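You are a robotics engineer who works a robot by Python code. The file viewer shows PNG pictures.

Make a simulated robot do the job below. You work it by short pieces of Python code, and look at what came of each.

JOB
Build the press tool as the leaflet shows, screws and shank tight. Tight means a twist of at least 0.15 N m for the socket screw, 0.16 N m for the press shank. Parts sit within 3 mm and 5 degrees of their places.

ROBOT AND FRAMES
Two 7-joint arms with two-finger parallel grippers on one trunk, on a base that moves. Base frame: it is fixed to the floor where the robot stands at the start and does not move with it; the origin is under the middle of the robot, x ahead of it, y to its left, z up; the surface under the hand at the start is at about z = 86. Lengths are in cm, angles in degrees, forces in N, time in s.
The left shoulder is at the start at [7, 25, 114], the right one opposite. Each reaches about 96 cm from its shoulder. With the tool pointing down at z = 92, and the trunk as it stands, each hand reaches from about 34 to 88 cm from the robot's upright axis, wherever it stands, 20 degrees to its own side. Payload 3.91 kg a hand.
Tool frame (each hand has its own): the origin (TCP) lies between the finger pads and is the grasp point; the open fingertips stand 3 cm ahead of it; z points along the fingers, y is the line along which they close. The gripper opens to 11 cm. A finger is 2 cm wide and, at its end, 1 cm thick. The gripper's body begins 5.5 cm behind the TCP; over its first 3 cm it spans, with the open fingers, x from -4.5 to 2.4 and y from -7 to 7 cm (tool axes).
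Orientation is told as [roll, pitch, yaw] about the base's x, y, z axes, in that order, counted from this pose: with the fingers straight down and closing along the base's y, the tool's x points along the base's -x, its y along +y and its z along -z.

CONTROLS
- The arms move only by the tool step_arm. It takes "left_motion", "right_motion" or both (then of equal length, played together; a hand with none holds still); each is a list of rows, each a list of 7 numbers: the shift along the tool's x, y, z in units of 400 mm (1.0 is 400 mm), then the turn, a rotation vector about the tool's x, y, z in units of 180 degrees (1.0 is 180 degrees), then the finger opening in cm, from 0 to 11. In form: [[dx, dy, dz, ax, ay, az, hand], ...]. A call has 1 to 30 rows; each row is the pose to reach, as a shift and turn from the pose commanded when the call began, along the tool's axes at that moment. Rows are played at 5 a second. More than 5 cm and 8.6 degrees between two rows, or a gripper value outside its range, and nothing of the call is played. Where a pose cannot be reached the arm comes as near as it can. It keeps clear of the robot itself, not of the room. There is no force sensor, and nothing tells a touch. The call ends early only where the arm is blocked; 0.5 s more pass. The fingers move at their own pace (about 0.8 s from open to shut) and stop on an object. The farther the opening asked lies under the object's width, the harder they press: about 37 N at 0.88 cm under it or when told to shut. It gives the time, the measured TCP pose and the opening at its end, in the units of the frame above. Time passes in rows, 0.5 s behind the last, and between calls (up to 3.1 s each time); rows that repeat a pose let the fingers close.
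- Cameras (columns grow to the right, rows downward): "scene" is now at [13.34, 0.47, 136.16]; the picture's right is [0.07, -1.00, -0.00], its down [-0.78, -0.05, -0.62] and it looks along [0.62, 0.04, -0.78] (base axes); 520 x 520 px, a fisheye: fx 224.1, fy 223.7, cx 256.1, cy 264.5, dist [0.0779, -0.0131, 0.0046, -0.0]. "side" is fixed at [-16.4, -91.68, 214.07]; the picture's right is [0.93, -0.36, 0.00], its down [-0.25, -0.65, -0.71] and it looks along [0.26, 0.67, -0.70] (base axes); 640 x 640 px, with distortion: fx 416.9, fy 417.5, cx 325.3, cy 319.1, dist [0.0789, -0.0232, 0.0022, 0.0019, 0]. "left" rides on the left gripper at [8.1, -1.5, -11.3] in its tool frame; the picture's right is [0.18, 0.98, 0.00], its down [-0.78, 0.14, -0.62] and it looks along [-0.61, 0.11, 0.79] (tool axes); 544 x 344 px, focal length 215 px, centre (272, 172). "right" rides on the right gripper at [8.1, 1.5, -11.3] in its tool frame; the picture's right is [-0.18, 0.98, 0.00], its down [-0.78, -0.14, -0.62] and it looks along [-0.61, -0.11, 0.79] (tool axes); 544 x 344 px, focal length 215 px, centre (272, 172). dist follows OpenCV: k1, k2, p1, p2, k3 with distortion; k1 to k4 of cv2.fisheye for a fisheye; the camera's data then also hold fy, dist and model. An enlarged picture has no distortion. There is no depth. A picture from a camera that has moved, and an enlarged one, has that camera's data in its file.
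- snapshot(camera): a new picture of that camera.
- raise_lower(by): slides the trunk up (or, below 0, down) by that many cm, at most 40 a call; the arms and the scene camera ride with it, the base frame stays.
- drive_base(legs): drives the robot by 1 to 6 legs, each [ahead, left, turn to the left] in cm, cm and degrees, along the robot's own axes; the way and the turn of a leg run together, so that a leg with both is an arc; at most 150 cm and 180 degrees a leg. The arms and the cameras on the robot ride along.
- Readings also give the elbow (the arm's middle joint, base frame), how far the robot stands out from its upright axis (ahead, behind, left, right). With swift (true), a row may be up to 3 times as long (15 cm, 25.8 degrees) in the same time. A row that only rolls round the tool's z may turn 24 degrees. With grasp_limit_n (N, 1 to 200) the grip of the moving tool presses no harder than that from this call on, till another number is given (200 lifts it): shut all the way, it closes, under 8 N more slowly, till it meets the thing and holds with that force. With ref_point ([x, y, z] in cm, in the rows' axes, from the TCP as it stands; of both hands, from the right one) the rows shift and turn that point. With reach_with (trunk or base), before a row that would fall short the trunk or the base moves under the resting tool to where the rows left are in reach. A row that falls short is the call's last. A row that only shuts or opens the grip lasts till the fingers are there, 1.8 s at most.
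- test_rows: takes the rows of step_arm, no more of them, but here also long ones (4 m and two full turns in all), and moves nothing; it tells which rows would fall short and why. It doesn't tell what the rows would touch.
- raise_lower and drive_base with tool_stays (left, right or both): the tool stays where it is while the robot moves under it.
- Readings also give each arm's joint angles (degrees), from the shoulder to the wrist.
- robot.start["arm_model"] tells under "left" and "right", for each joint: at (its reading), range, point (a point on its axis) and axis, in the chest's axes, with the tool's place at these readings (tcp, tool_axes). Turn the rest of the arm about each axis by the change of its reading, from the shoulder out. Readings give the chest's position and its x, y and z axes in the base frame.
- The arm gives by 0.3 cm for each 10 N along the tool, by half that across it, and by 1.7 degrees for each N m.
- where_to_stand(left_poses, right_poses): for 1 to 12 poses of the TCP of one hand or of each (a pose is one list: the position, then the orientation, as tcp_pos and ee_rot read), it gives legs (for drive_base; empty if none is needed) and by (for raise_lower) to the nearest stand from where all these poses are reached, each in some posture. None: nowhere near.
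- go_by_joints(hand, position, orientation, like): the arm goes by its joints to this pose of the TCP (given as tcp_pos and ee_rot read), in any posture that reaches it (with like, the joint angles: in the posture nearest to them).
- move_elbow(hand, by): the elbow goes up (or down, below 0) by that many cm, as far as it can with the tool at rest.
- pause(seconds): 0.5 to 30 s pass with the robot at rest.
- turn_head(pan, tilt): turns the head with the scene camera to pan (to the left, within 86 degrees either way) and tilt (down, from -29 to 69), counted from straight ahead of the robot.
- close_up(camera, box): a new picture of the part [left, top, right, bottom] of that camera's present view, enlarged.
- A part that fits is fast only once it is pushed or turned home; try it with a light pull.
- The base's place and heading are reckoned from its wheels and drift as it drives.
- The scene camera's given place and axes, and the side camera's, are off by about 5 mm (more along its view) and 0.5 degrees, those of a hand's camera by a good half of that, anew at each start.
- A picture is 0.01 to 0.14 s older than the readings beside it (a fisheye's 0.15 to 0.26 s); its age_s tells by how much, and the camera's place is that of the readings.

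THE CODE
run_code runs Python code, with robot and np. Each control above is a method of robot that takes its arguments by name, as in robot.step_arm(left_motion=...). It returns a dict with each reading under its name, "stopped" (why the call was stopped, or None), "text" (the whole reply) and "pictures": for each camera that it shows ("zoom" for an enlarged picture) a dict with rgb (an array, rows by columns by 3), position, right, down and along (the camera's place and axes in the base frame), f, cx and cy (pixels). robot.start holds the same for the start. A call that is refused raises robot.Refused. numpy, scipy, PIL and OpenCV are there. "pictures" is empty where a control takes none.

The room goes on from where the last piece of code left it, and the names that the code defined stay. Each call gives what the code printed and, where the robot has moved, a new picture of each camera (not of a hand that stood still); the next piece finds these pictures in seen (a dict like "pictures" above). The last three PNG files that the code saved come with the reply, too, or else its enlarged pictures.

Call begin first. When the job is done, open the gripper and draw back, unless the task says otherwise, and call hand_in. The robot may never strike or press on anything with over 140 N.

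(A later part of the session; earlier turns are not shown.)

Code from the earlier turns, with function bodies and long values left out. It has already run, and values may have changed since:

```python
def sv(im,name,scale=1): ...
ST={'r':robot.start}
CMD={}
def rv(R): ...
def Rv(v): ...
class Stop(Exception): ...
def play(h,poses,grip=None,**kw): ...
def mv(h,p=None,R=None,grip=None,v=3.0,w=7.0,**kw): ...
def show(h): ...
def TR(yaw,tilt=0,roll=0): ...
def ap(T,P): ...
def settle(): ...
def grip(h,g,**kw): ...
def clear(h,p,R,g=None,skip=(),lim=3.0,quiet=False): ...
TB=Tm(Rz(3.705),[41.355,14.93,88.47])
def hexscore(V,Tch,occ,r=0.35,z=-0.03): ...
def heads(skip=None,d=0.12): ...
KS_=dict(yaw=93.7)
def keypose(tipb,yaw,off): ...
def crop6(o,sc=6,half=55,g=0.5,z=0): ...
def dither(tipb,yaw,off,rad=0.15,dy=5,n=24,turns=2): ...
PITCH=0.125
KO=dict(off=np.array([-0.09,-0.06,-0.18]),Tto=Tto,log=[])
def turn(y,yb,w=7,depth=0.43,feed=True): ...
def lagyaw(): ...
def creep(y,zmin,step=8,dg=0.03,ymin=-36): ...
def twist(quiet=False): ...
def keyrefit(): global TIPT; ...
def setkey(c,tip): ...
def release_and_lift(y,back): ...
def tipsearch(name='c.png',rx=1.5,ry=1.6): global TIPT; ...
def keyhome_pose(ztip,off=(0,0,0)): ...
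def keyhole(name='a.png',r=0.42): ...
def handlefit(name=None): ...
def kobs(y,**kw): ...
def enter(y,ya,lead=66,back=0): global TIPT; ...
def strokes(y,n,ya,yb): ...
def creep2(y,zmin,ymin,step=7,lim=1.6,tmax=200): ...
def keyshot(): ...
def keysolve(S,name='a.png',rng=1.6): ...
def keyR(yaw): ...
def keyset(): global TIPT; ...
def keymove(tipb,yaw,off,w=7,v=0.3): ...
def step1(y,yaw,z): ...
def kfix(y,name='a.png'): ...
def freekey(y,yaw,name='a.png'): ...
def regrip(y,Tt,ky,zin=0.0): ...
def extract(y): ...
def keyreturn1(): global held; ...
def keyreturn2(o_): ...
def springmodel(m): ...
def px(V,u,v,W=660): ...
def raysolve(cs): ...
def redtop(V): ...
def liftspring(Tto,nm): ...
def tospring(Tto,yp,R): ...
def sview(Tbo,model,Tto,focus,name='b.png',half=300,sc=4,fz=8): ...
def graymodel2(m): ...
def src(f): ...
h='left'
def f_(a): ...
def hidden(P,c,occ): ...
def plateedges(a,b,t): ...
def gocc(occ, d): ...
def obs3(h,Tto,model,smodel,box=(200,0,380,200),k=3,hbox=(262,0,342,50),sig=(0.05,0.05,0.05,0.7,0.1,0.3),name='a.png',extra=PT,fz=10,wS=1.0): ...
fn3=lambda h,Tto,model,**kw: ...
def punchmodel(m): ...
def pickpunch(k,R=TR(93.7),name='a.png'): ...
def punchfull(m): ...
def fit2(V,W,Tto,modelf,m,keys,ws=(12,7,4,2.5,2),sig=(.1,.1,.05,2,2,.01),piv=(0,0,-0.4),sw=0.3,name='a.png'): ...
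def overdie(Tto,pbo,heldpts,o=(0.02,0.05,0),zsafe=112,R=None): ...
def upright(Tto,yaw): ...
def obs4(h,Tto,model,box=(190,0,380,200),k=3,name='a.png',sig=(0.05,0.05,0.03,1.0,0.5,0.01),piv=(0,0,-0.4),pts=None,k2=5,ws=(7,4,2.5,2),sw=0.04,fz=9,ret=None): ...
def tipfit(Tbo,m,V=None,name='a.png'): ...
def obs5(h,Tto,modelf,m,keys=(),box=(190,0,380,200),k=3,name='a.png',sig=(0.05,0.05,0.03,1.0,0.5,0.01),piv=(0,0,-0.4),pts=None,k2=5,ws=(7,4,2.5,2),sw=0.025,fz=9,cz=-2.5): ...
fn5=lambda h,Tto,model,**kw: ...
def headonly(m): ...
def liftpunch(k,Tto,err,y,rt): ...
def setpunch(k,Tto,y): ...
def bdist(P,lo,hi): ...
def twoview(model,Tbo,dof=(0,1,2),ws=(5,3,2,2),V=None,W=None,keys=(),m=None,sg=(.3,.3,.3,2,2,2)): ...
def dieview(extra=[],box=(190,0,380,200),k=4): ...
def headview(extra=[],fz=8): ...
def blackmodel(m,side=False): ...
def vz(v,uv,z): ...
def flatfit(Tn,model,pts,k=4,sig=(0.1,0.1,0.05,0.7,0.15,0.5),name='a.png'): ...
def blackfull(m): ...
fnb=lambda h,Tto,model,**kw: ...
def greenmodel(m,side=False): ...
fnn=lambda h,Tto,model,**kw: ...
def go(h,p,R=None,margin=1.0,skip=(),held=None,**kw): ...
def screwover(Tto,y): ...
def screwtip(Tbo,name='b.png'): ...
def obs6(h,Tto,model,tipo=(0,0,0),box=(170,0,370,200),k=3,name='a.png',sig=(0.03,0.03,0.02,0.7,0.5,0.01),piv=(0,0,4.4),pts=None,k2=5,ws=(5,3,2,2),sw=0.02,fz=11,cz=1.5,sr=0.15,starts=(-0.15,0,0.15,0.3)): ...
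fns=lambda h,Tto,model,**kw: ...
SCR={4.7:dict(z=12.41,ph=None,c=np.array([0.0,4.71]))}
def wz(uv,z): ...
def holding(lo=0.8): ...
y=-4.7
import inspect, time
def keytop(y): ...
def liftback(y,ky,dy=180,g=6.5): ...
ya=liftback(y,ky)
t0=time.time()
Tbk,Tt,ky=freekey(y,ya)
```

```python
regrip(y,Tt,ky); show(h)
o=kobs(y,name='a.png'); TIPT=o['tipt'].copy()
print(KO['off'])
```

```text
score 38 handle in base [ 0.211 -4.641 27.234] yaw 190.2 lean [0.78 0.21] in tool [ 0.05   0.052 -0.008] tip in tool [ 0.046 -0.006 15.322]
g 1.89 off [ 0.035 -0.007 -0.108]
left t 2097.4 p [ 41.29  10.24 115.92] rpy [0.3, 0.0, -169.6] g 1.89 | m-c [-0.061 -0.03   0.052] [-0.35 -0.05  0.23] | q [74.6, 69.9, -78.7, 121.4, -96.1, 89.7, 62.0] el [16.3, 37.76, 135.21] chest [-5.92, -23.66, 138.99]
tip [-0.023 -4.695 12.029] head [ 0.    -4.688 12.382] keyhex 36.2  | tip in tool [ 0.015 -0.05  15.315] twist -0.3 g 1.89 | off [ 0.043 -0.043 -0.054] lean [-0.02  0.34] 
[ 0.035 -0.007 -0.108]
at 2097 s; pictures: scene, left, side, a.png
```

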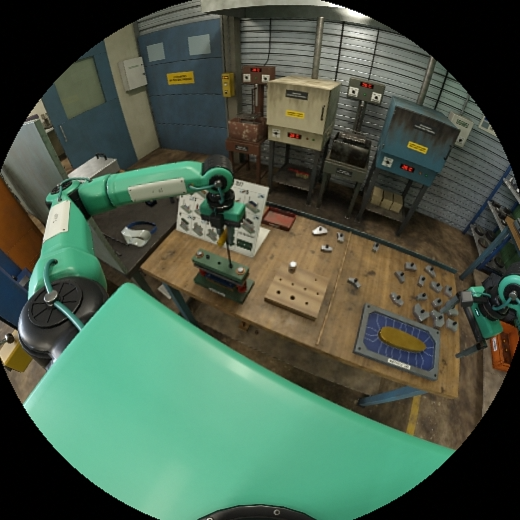

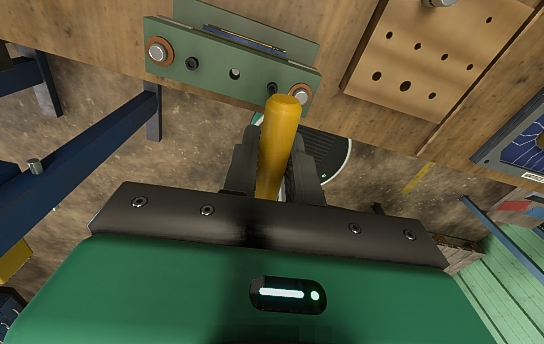

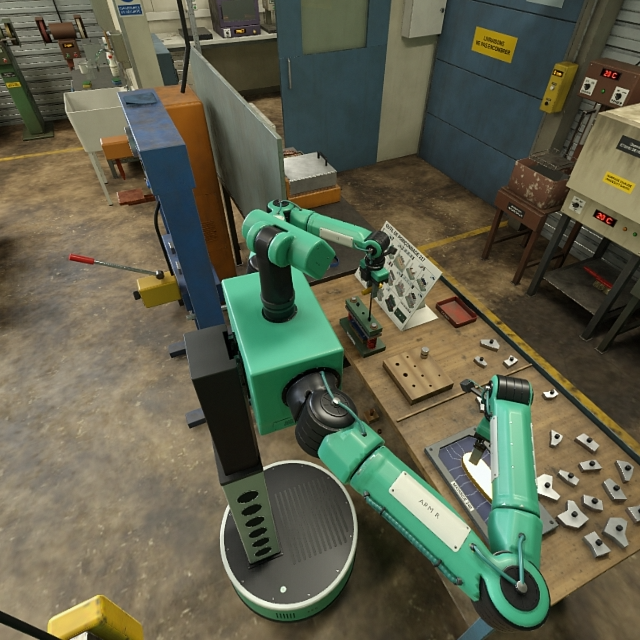

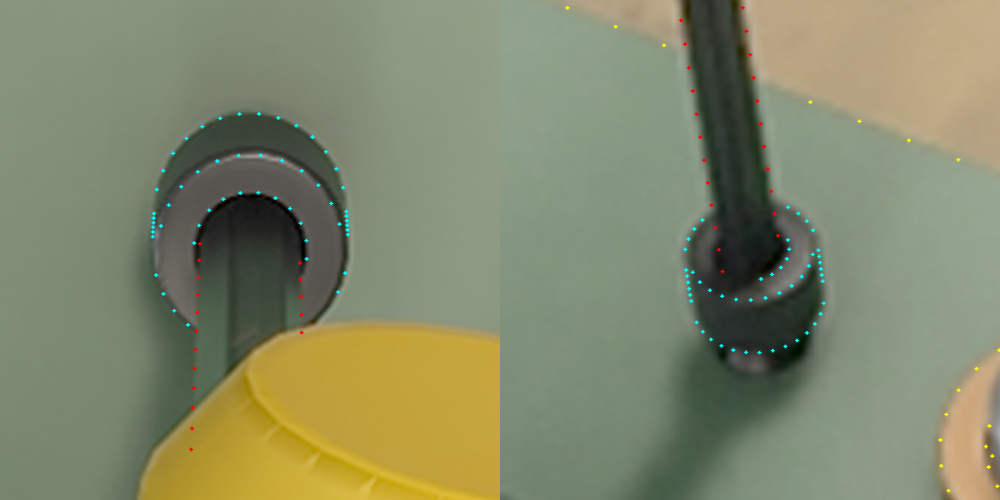

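```python
keymove([*SCR[y]['c'],SCR[y]['z']-0.52],KS_['yaw'],KO['off'],v=0.1)
turn(y,10,w=7,depth=0.52); show(h)
o=kobs(y,name='a.png')
```

```text
left t 2105.2 p [ 41.38  10.33 115.7 ] rpy [-0.1, 0.1, 9.8] g 1.89 | m-c [-0.018 -0.043  0.008] [-0.06  0.08 -0.2 ] | q [76.2, 70.0, -81.1, 121.1, -96.1, 88.7, -118.7] el [16.13, 38.23, 135.81] chest [-6.05, -23.51, 139.26]
tip [ 0.015 -4.684 11.952] head [ 0.007 -4.683 12.345] keyhex 35.9  | tip in tool [-0.067 -0.145 15.357] twist -0.2 g 1.89 | off [-0.048  0.078  0.087] lean [-0.28  0.44] 
tip [ 0.016 -4.684 11.938] head [ 0.006 -4.682 12.342] keyhex 35.9  | tip in tool [-0.067 -0.145 15.372] twist -0.2 g 1.89 | off [-0.048  0.078  0.087] lean [-0.27  0.45]
at 2105 s; pictures: scene, left, side, a.png
```

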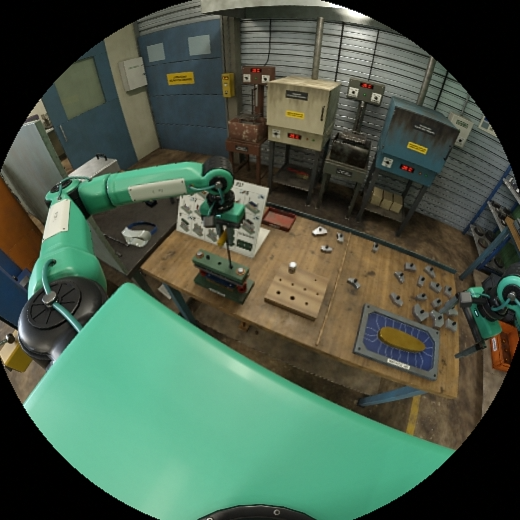

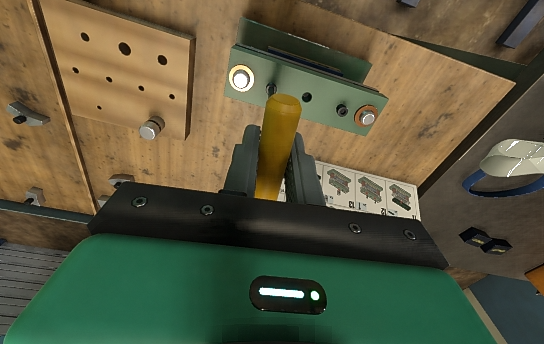

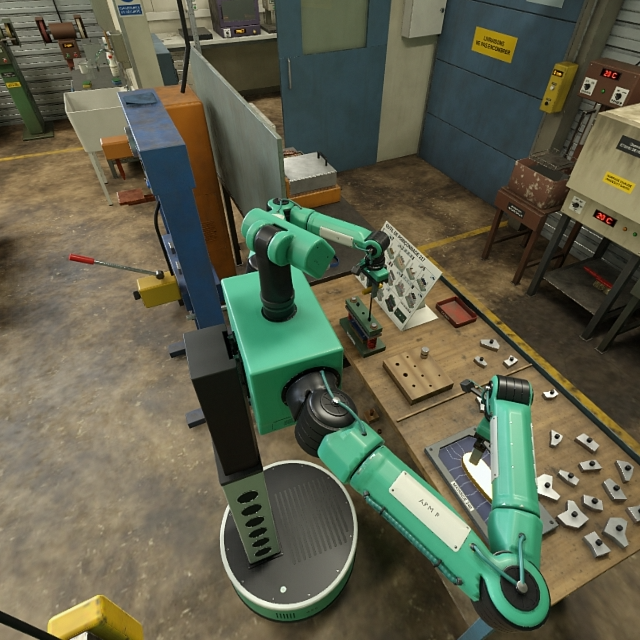

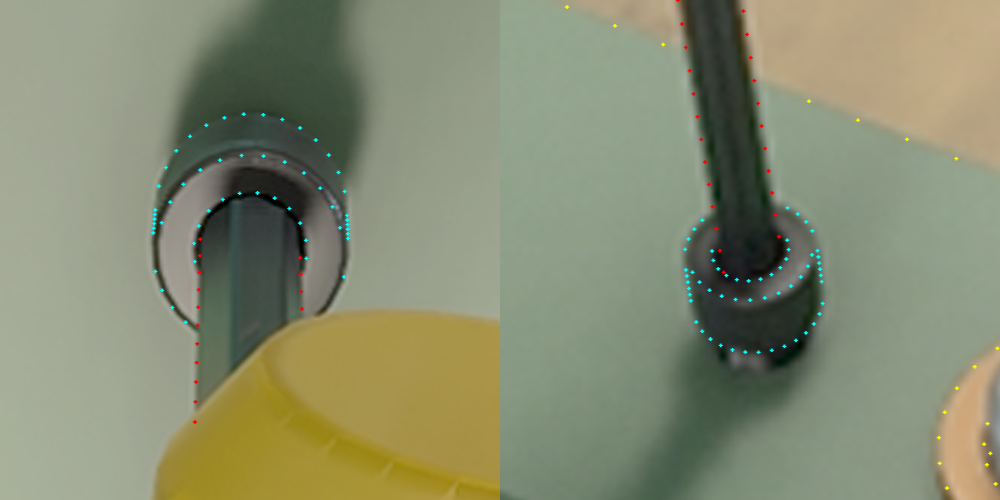

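```python
def retake(y,dy=180):
    """let go of the key, turn the hand back and take the key again"""
    global TIPT
    ky=KS_['yaw']; grip(h,2.9)
    ya=liftback(y,ky,dy)
    mv(h,keytop(y),TR(ya),v=1.5); settle()
    Tbk,Tt,ky=freekey(y,ya,name='b.png')
    if np.linalg.norm(Tt[:3,3])>0.9 or np.abs(Tbk[:2,2]).max()*57.3>3 or abs(ky-ya)>6: raise Stop('key not where expected')
    regrip(y,Tt,ky)
    if not 1.8<ST['r'][h+'_grip_width']<2.0: raise Stop('grip')
    keymove([*SCR[y]['c'],SCR[y]['z']-0.5],KS_['yaw'],KO['off'],v=0.1)
def half(y,n,yb=10,tmax=150,zstop=11.93):
    t0=time.time()
    for i in range(n):
        if SCR[y]['z']<zstop: print('near seat'); break
        retake(y); turn(y,yb,w=7,depth=0.52); o=kobs(y,name='a.png')
        print('== stroke',i,'head %.3f'%o['head'][2],'t %.0f'%(time.time()-t0))
        if o['head'][2]-o['tip'][2]<0.25 or abs(o['twist'])>1.2 or np.hypot(*(o['tip']-o['head'])[:2])>0.15: print('CHECK'); break
        if time.time()-t0>tmax: break
half(y,3)
```

```text
score 40 handle in base [ 0.15  -4.527 27.205] yaw 190.0 lean [0.55 0.58] in tool [ 0.183 -0.046 -0.312] tip in tool [ 0.149  0.024 15.018]
score 38 handle in base [ 0.148 -4.545 27.189] yaw 190.1 lean [0.53 0.51] in tool [-0.029 -0.035 -0.012] tip in tool [-0.054  0.011 15.318]
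g 1.85 off [-0.1    0.018 -0.244]
tip [ 0.019 -4.686 11.884] head [ 0.012 -4.684 12.275] keyhex 36.1  | tip in tool [-0.107  0.025 15.364] twist -0.1 g 1.85 | off [-0.137 -0.008 -0.073] lean [ 0.15 -0.19] 
== stroke 0 head 12.275 t 79
score 40 handle in base [ 0.224 -4.682 27.131] yaw 190.5 lean [0.8  0.01] in tool [ 0.271  0.019 -0.242] tip in tool [ 0.128 -0.053 15.087]
score 41 handle in base [ 0.213 -4.676 27.135] yaw 190.4 lean [0.75 0.03] in tool [-0.07 -0.06  0.1 ] tip in tool [-0.037 -0.032 15.43 ]
g 1.87 off [-0.073 -0.099 -0.064]
tip [ 0.022 -4.682 11.812] head [ 0.008 -4.684 12.215] keyhex 36.0  | tip in tool [-0.024 -0.052 15.447] twist -0.2 g 1.87 | off [-0.054 -0.074  0.072] lean [-0.02  0.19] 
== stroke 1 head 12.215 t 165
at 2150 s; pictures: scene, side, b.png, a.png
```

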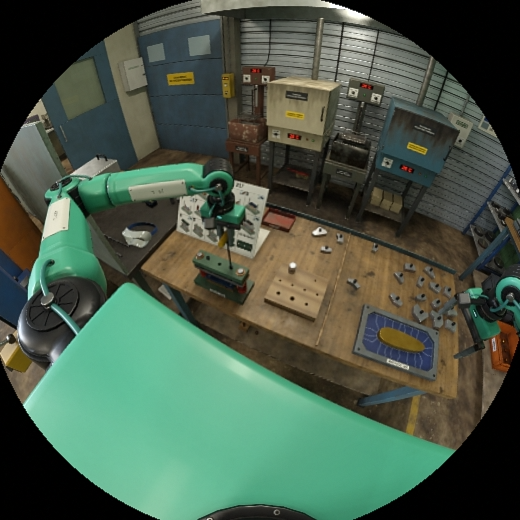

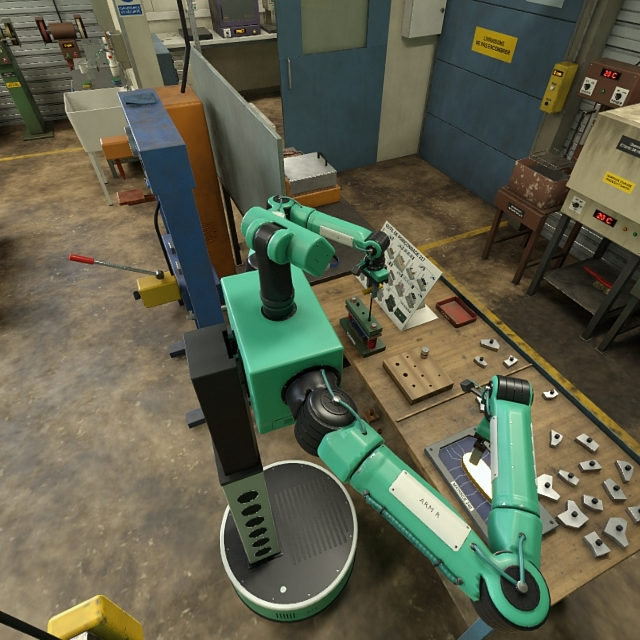

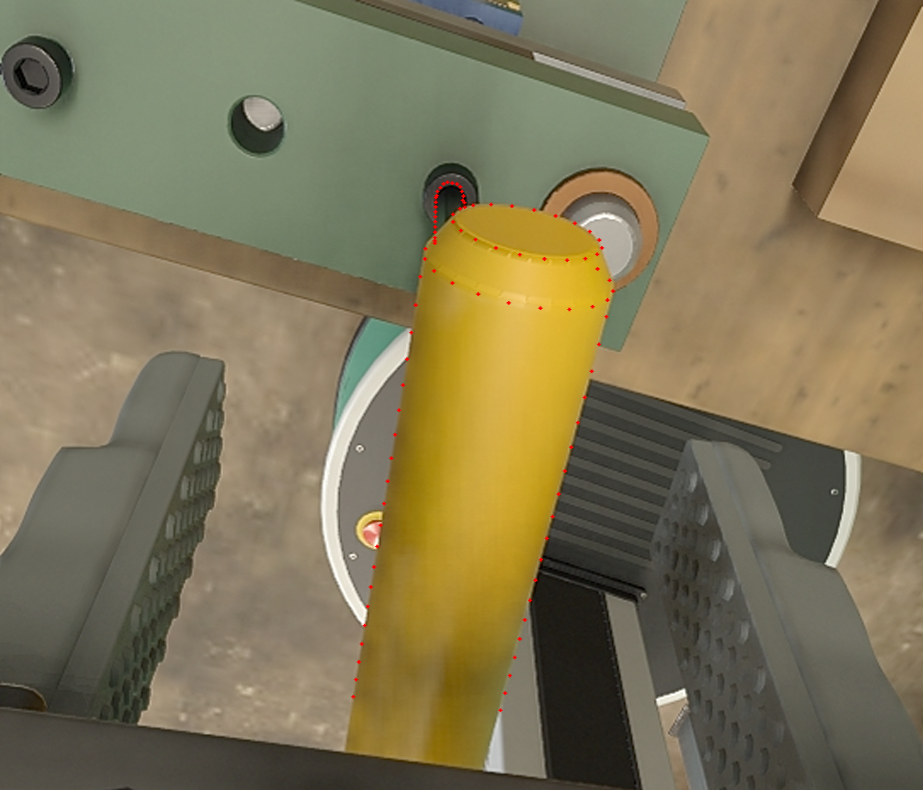

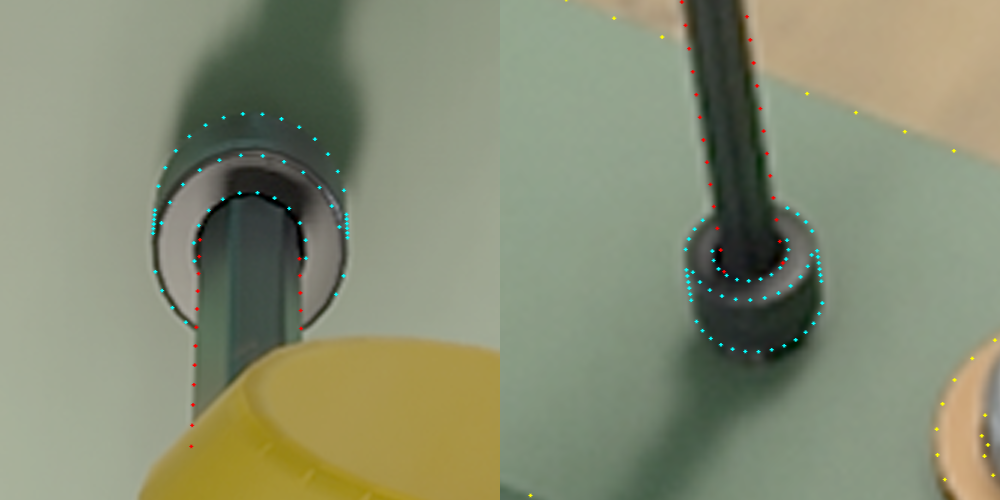

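```python
half(y,3,tmax=170)
```

```text
score 42 handle in base [ 0.209 -4.604 27.064] yaw 190.0 lean [0.75 0.3 ] in tool [ 0.134 -0.244 -0.152] tip in tool [ 0.043 -0.252 15.178]
score 41 handle in base [ 0.207 -4.571 27.094] yaw 190.0 lean [0.75 0.42] in tool [ 0.009  0.06  -0.026] tip in tool [-0.091  0.063 15.303]
g 1.85 off [ 0.08  -0.178 -0.099]
tip [ 0.016 -4.685 11.75 ] head [ 0.008 -4.683 12.147] keyhex 35.9  | tip in tool [-0.058 -0.079 15.308] twist -0.2 g 1.85 | off [ 0.096 -0.035  0.023] lean [0.3  0.62] 
tip [ 0.01  -4.687 11.749] head [ 0.007 -4.682 12.15 ] keyhex 35.9  | tip in tool [-0.052 -0.08  15.31 ] twist -0.2 g 1.85 | off [ 0.096 -0.035  0.023] lean [0.32 0.63] 
== stroke 0 head 12.150 t 104
score 41 handle in base [ 0.186 -4.542 27.012] yaw 190.1 lean [0.68 0.53] in tool [ 0.236  0.002 -0.123] tip in tool [ 0.102  0.078 15.206]
score 41 handle in base [ 0.201 -4.555 26.986] yaw 190.2 lean [0.73 0.48] in tool [ 0.073 -0.099 -0.131] tip in tool [ 0.084 -0.092 15.199]
g 1.87 off [-0.181 -0.048 -0.174]
tip [ 0.017 -4.685 11.681] head [ 0.01  -4.682 12.08 ] keyhex 36.1  | tip in tool [ 0.054 -0.034 15.235] twist -0.1 g 1.87 | off [-0.191 -0.112 -0.025] lean [0.38 0.28] 
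== stroke 1 head 12.080 t 189
at 2195 s; pictures: scene, left, side, b.png, a.png
```

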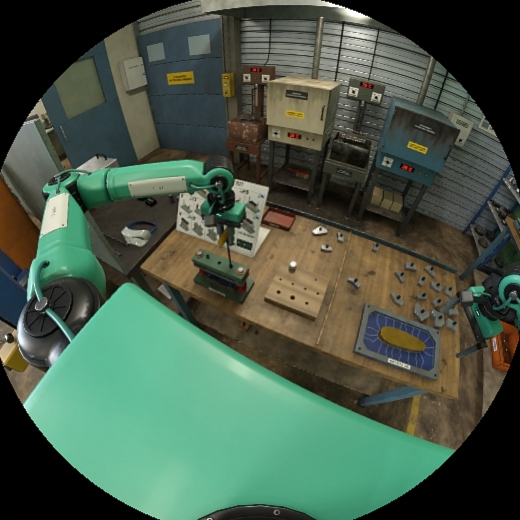

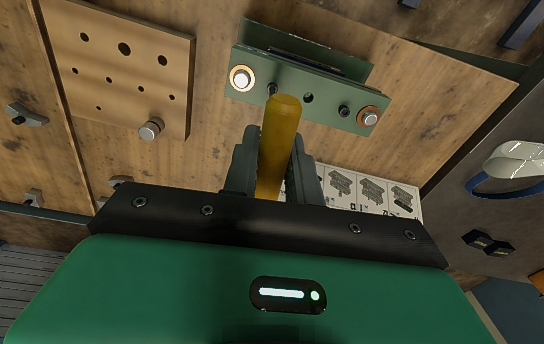

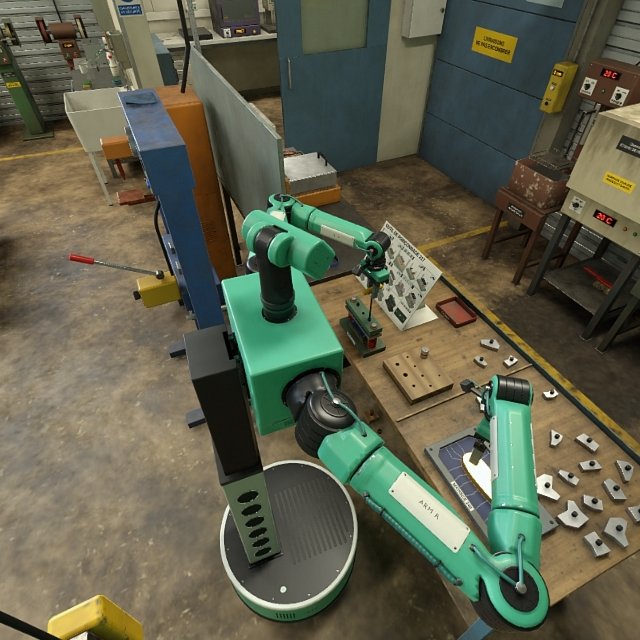

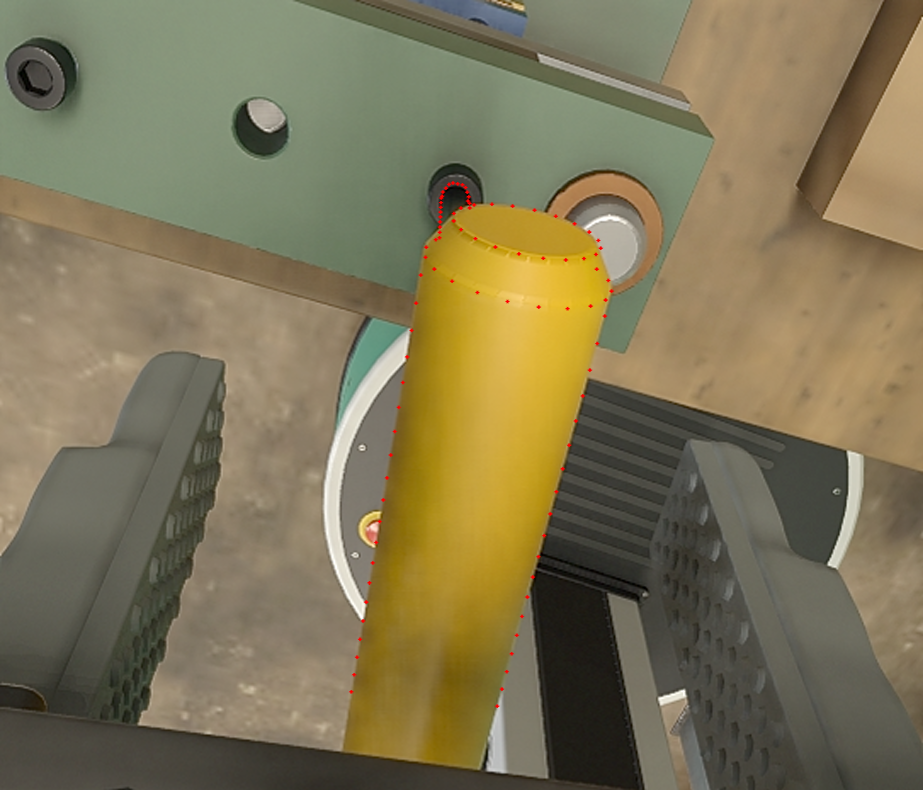

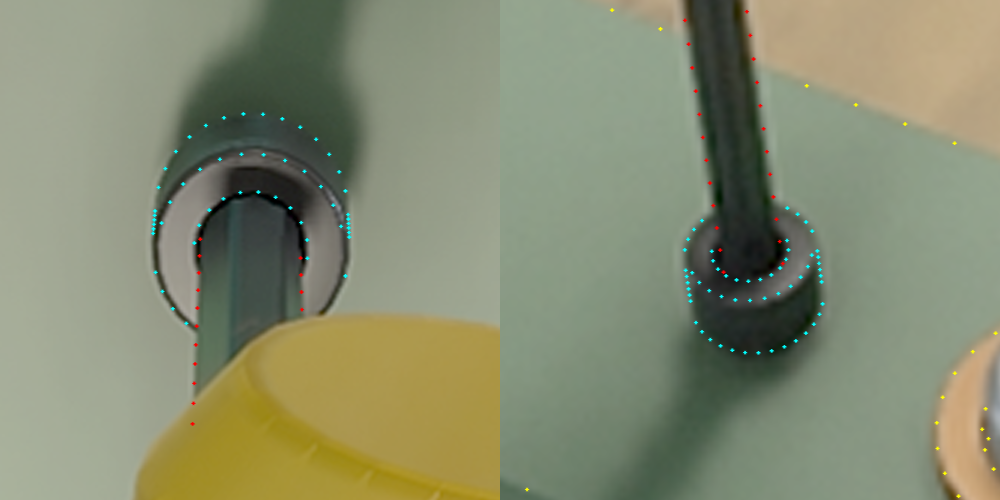

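```python
half(y,3,tmax=200); show(h)
```

```text
score 32 handle in base [ 0.601 -4.538 26.929] yaw 190.2 lean [2.22 0.54] in tool [ 0.701  0.001 -0.411] tip in tool [ 0.159 -0.041 14.909]
score 42 handle in base [ 0.255 -4.6   26.977] yaw 190.1 lean [0.92 0.31] in tool [-0.34  -0.019  0.186] tip in tool [ 0.045  0.025 15.511]
score 41 handle in base [ 0.23  -4.566 26.961] yaw 190.1 lean [0.83 0.44] in tool [-0.016  0.061 -0.013] tip in tool [-0.085  0.05  15.317]
g 1.87 off [-0.116  0.013 -0.173]
tip [ 0.004 -4.69  11.57 ] head [ 0.008 -4.685 12.023] keyhex 36.1  | tip in tool [-0.09   0.071 15.269] twist -0.0 g 1.87 | off [-0.122 -0.017 -0.147] lean [0.23 0.39] 
== stroke 0 head 12.023 t 94
score 35 handle in base [ 0.643 -4.528 26.896] yaw 190.0 lean [2.37 0.59] in tool [ 0.545  0.038 -0.154] tip in tool [-0.019 -0.018 15.166]
score 35 handle in base [ 0.29  -4.632 26.886] yaw 190.3 lean [1.06 0.2 ] in tool [-0.244 -0.027 -0.084] tip in tool [ 0.025  0.006 15.243]
score 40 handle in base [ 0.252 -4.609 26.881] yaw 190.3 lean [0.92 0.28] in tool [-0.14   0.007 -0.041] tip in tool [ 0.006 -0.012 15.288]
g 1.87 off [-0.011 -0.026 -0.212]
tip [ 0.014 -4.684 11.554] head [ 0.004 -4.682 11.968] keyhex 36.0  | tip in tool [-0.007 -0.039 15.332] twist -0.2 g 1.87 | off [-0.022 -0.    -0.054] lean [-0.44  0.36] 
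== stroke 1 head 11.968 t 197
score 40 handle in base [ 0.131 -4.579 26.836] yaw 190.1 lean [0.48 0.39] in tool [ 0.12   0.046 -0.427] tip in tool [ 0.082  0.135 14.903]
score 42 handle in base [ 0.131 -4.576 26.835] yaw 190.1 lean [0.48 0.4 ] in tool [ 0.041 -0.041  0.121] tip in tool [-0.02  -0.089 15.451]
g 1.87 off [-0.069  0.035 -0.225]
tip [ 0.019 -4.683 11.488] head [ 0.005 -4.682 11.904] keyhex 36.2  | tip in tool [-0.055 -0.037 15.466] twist -0.2 g 1.87 | off [-0.079 -0.022 -0.108] lean [0.01 0.29] 
== stroke 2 head 11.904 t 288
left t 2266.0 p [ 41.62  10.43 115.47] rpy [-0.3, 0.5, 10.2] g 1.87 | m-c [ 0.085  0.132 -0.062] [-0.6   0.17  0.2 ] | q [84.4, 70.0, -91.8, 120.6, -94.9, 84.7, -118.4] el [16.87, 38.07, 138.03] chest [-5.98, -23.6, 139.71]
at 2266 s; pictures: scene, side, b.png, a.png
```

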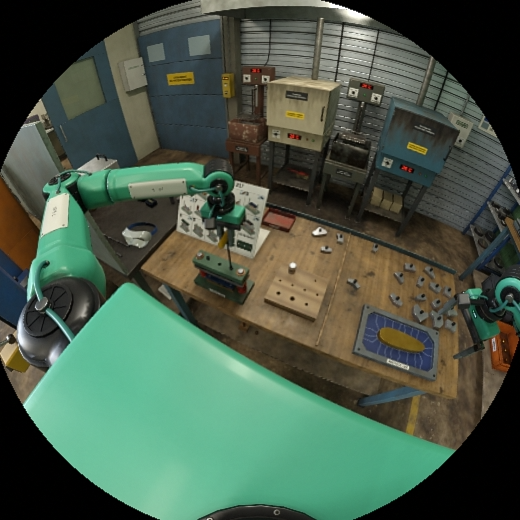

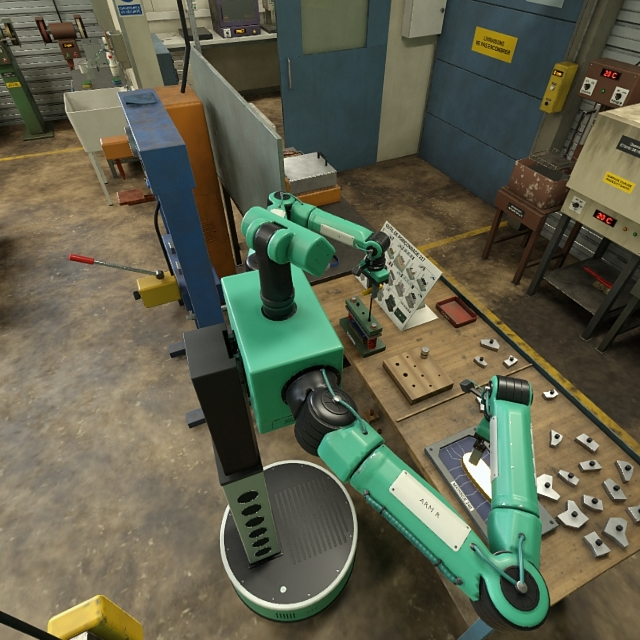

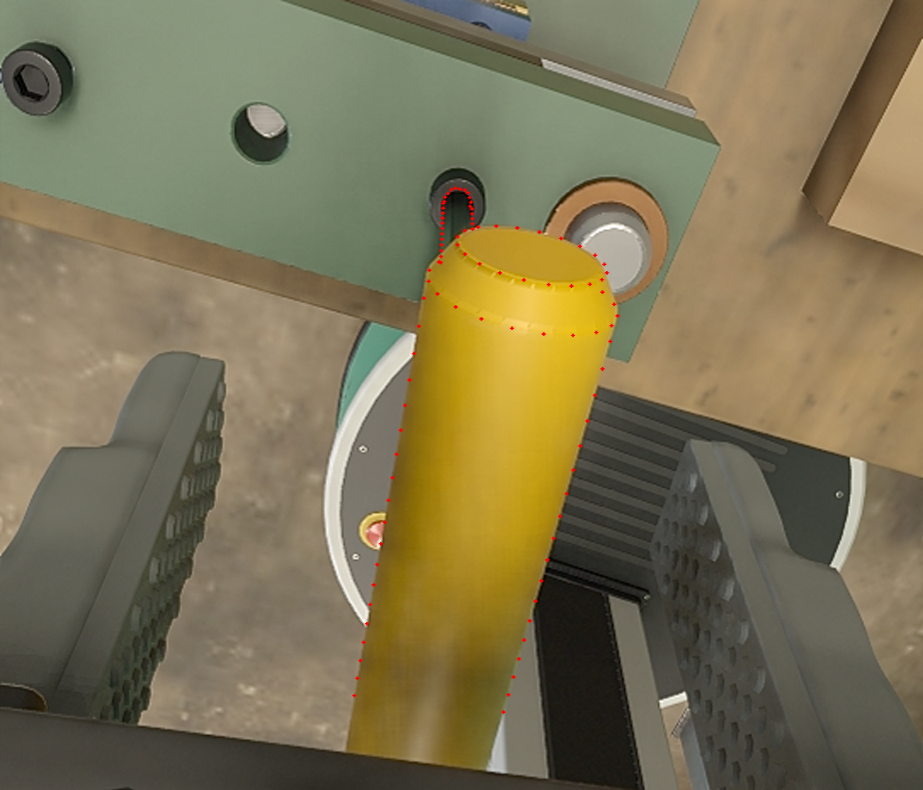

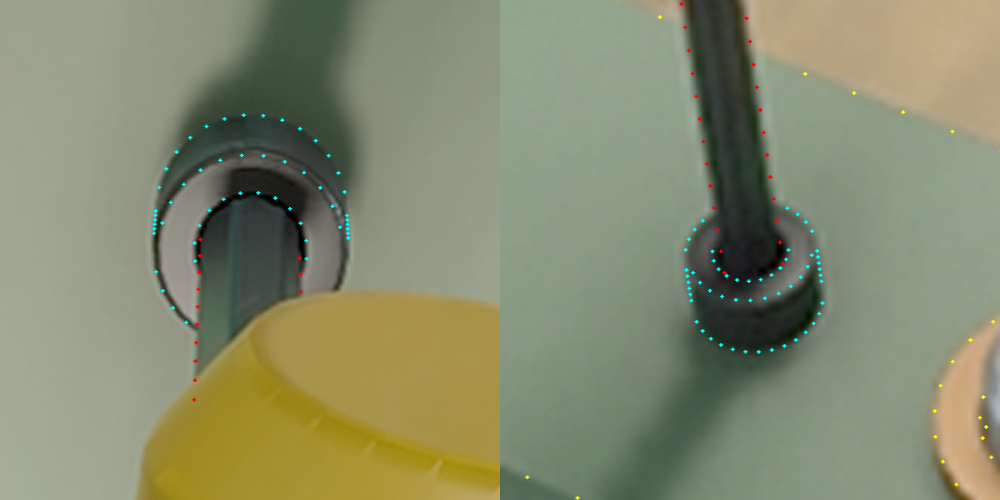

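```python
retake(y); KO['Th']=handlefit(); twist()
z0=SCR[y]['z']; y0=KS_['yaw']
for yb in range(160,9,-30):
    keymove([*SCR[y]['c'],z0-0.5-PITCH*(y0-yb)/360],yb,KO['off'],w=6); tw,im=twist()
    if tw>0.5: break
o=kobs(y,name='a.png')
```

```text
score 42 handle in base [ 0.224 -4.566 26.792] yaw 190.3 lean [0.83 0.43] in tool [ 0.2   -0.104 -0.194] tip in tool [ 0.08  -0.117 15.135]
score 41 handle in base [ 0.223 -4.573 26.776] yaw 190.3 lean [0.83 0.41] in tool [ 0.067  0.034 -0.013] tip in tool [-0.053  0.021 15.316]
g 1.86 off [-0.01  -0.099 -0.129]
yaw 190 twist -0.19 (0.31/51) [ 0.049 -0.05  -0.092] g 1.86 lag 0.04
yaw 160 twist -0.21 (0.30/50) [ 0.045 -0.048 -0.088] g 1.86 lag -0.10
yaw 130 twist -0.21 (0.21/52) [ 0.046 -0.051 -0.09 ] g 1.86 lag -0.10
yaw 100 twist -0.35 (0.33/51) [ 0.07  -0.058 -0.124] g 1.86 lag -0.10
yaw 70 twist -0.29 (0.35/50) [ 0.036 -0.04  -0.065] g 1.86 lag -0.10
yaw 40 twist -0.19 (0.43/52) [ 0.041 -0.039 -0.049] g 1.86 lag -0.10
yaw 10 twist -0.29 (0.32/52) [ 0.034 -0.043 -0.068] g 1.86 lag 0.10
tip [ 0.014 -4.682 11.429] head [ 0.003 -4.681 11.842] keyhex 36.1  | tip in tool [-0.031 -0.06  15.308] twist -0.1 g 1.86 | off [ 0.006 -0.015 -0.049] lean [0.05 0.51]
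at 2293 s; pictures: scene, side, b.png, a.png
```

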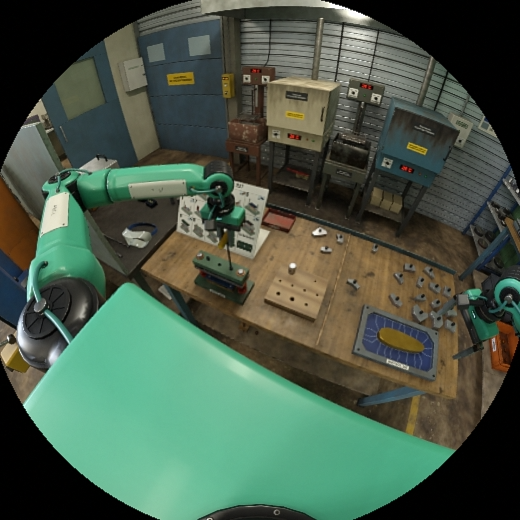

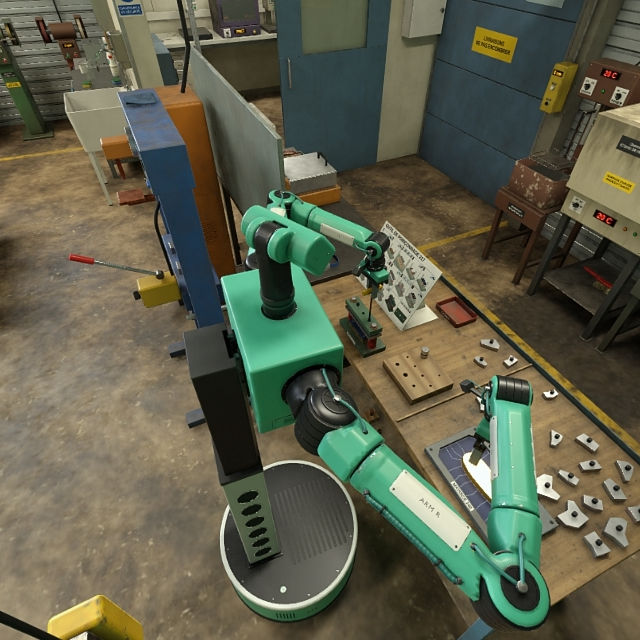

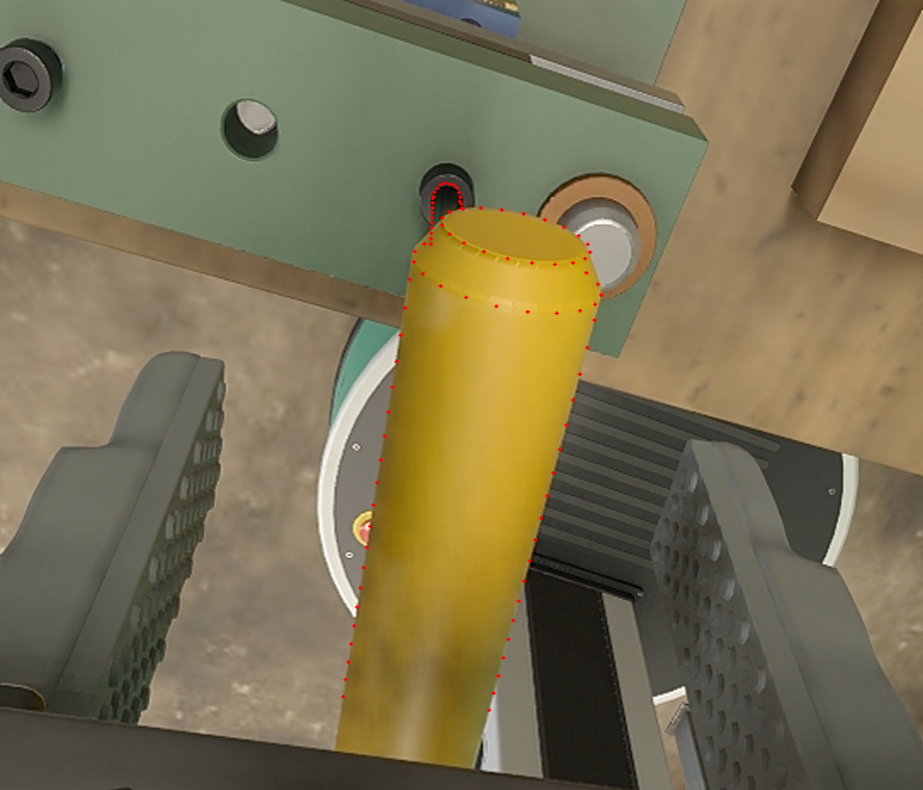

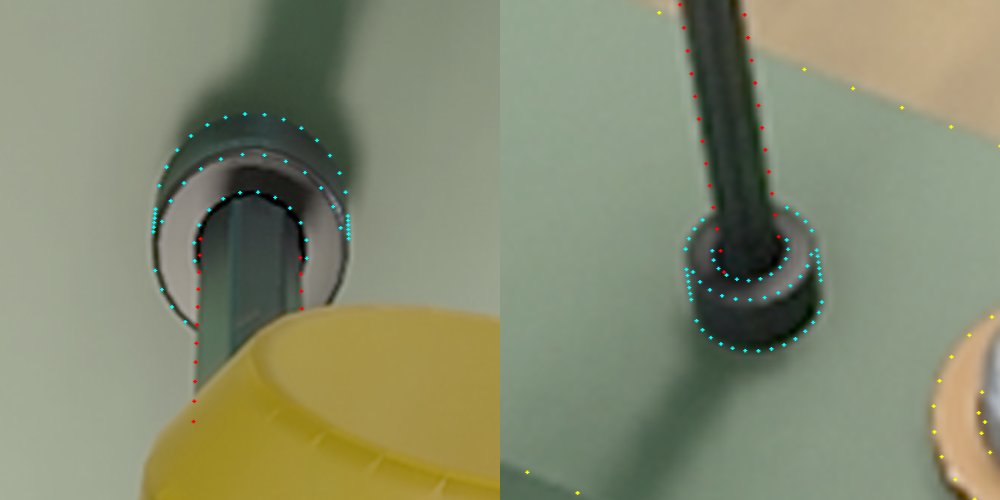

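```python
def creep3(y,zmin,ymin,step=7,lim=1.6,tmax=200,depth=0.47):
    z0=SCR[y]['z']; y0=KS_['yaw']; log=[]; t0=time.time(); tw=0; hit=False
    while KS_['yaw']-3>=ymin and time.time()-t0<tmax:
        yaw=max(ymin,KS_['yaw']-(step if tw<0.35 else 4)); g,lag=step1(y,yaw,max(zmin,z0-PITCH*(y0-yaw)/360)-depth); tw,im=twist(True); log.append((round(yaw),round(float(tw),2),g,round(float(lag),1)))
        if tw>lim: hit=True; break
    SCR[y]['z']=max(zmin,z0-PITCH*(y0-KS_['yaw'])/360)
    print(log); sv(im,'a.png'); return hit
retake(y); KO['Th']=handlefit(); twist()
hit=creep3(y,11.77,-25,tmax=170); print(hit); show(h)
```

```text
score 38 handle in base [ 0.219 -4.547 26.7  ] yaw 190.3 lean [0.82 0.5 ] in tool [ 0.287 -0.027 -0.465] tip in tool [ 0.143 -0.007 14.864]
score 41 handle in base [ 0.232 -4.518 26.729] yaw 190.2 lean [0.86 0.61] in tool [-0.018  0.02   0.19 ] tip in tool [-0.032  0.017 15.52 ]
g 1.9 off [-0.11  -0.008 -0.197]
yaw 190 twist -0.37 (0.31/55) [ 0.046 -0.054  0.083] g 1.9 lag 0.15
[(183, -0.5, 1.9, 0.2), (176, -0.35, 1.9, 0.1), (169, -0.36, 1.9, 0.1), (162, -0.41, 1.9, 0.3), (155, -0.31, 1.9, 0.3), (148, -0.3, 1.9, -0.1), (141, -0.25, 1.9, 0.3), (134, -0.26, 1.9, 0.0), (127, -0.13, 1.9, 0.2), (120, -0.17, 1.9, 0.1), (113, -0.31, 1.9, 0.2), (106, -0.31, 1.9, -0.1), (99, -0.25, 1.9, 0.2), (92, -0.17, 1.9, 0.2), (85, -0.21, 1.9, 0.2), (78, -0.26, 1.9, 0.3), (71, -0.29, 1.9, 0.4), (64, -0.04, 1.9, 0.3), (57, 0.1, 1.9, 0.6), (50, 0.12, 1.9, 0.6), (43, 0.09, 1.9, 0.6), (36, -0.01, 1.9, 0.7), (29, 0.09, 1.9, 0.7), (22, 0.16, 1.9, 0.8), (15, 0.09, 1.9, 1.0), (8, 0.07, 1.9, 0.8), (1, 0.19, 1.9, 0.7), (-6, 0.26, 1.9, 0.7), (-13, -0.04, 1.9, 0.9), (-20, 0.13, 1.9, 1.2), (-25, 0.09, 1.9, 0.8)]
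False
left t 2327.5 p [ 41.47  10.34 115.39] rpy [-0.7, 0.5, -24.2] g 1.9 | m-c [-0.059 -0.003 -0.096] [-0.32  0.64  0.8 ] | q [85.9, 69.7, -94.8, 120.2, -95.0, 83.2, -152.6] el [16.66, 38.33, 138.99] chest [-6.02, -23.54, 140.47]
at 2327 s; pictures: scene, left, side, b.png, a.png
```

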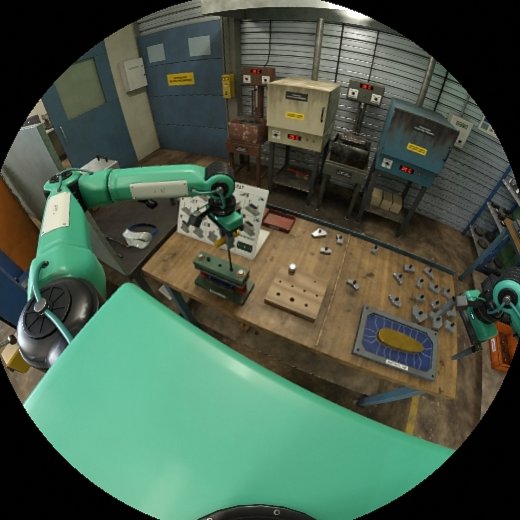

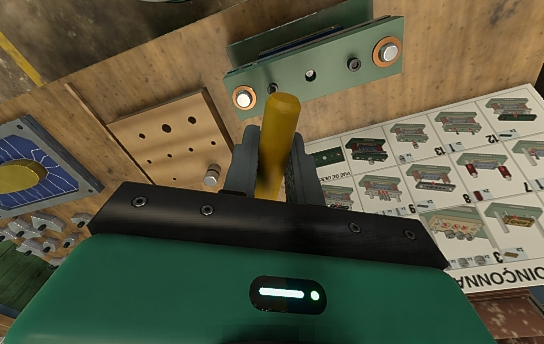

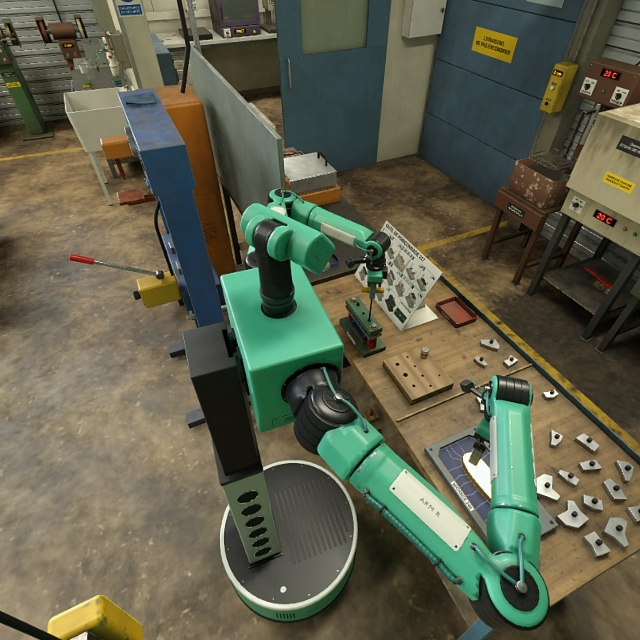

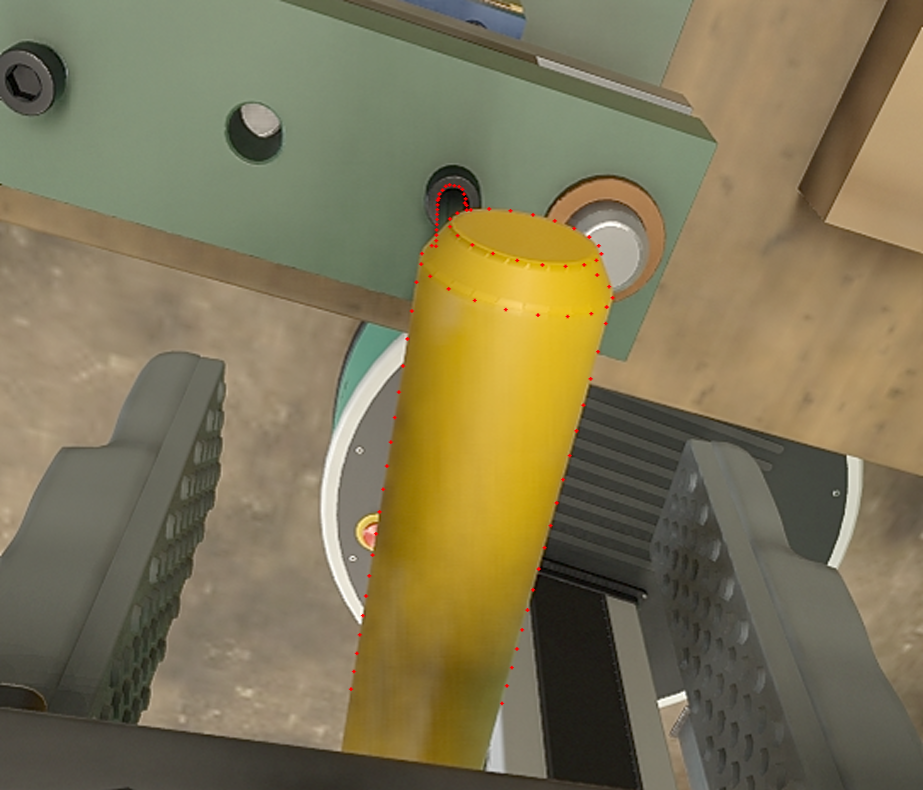

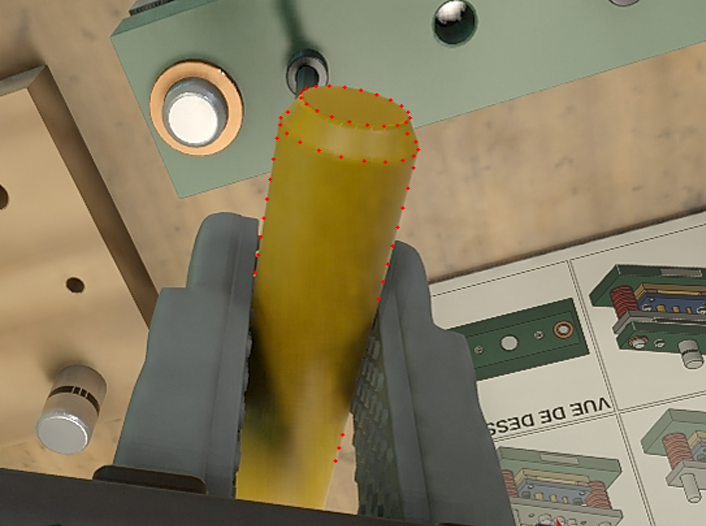

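```python
keymove([*SCR[y]['c'],SCR[y]['z']-0.47],KS_['yaw']+1.0,KO['off'],w=1); twist()
o=kobs(y,name='c.png')
retake(y); KO['Th']=handlefit(); twist()
hit=creep3(y,11.75,40,step=5,tmax=130); print(hit); show(h)
```

```text
yaw -24 twist 0.11 (0.34/52) [ 0.027 -0.049  0.142] g 1.9 lag 0.20
tip [-0.035 -4.682 11.309] head [-0.01  -4.684 11.811] keyhex 2.7  | tip in tool [-0.013  0.028 15.541] twist 0.3 g 1.9 | off [-0.135 -0.028 -0.166] lean [0.27 0.09] 
score 41 handle in base [-0.763 -4.839 26.741] yaw 161.3 lean [-2.8  -0.58] in tool [-0.613  0.43  -0.266] tip in tool [-0.027 -0.222 15.039]
score 33 handle in base [-0.55  -4.921 26.716] yaw 161.2 lean [-2.02 -0.88] in tool [0.167 0.157 0.113] tip in tool [-0.052  0.25  15.441]
score 41 handle in base [-0.761 -4.83  26.678] yaw 161.2 lean [-2.8  -0.55] in tool [-0.214 -0.057 -0.005] tip in tool [ 0.019 -0.103 15.324]
g 1.85 off [ 0.007 -0.087 -0.098]
yaw 161 twist -0.22 (0.36/49) [-0.268 -0.041 -0.066] g 1.85 lag -0.02
[(156, -0.37, 1.85, 0.7), (151, 0.23, 1.85, 1.3), (146, 0.36, 1.85, 1.1), (142, 0.41, 1.88, 1.2), (138, 0.53, 1.88, 1.1), (134, 0.55, 1.88, 1.4), (130, 0.55, 1.88, 1.4), (126, 1.44, 1.91, 1.9), (122, 5.67, 2.02, 1.9)]
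True
left t 2351.5 p [ 41.44  10.22 115.27] rpy [0.9, -0.6, 124.1] g 2.02 | m-c [-0.064  0.02   0.052] [-0.55  0.35  1.89] | q [84.7, 69.1, -94.5, 119.9, -95.6, 83.3, -4.0] el [17.19, 38.21, 139.3] chest [-5.92, -23.52, 140.83]
at 2352 s; pictures: scene, left, side, c.png, b.png, a.png
```

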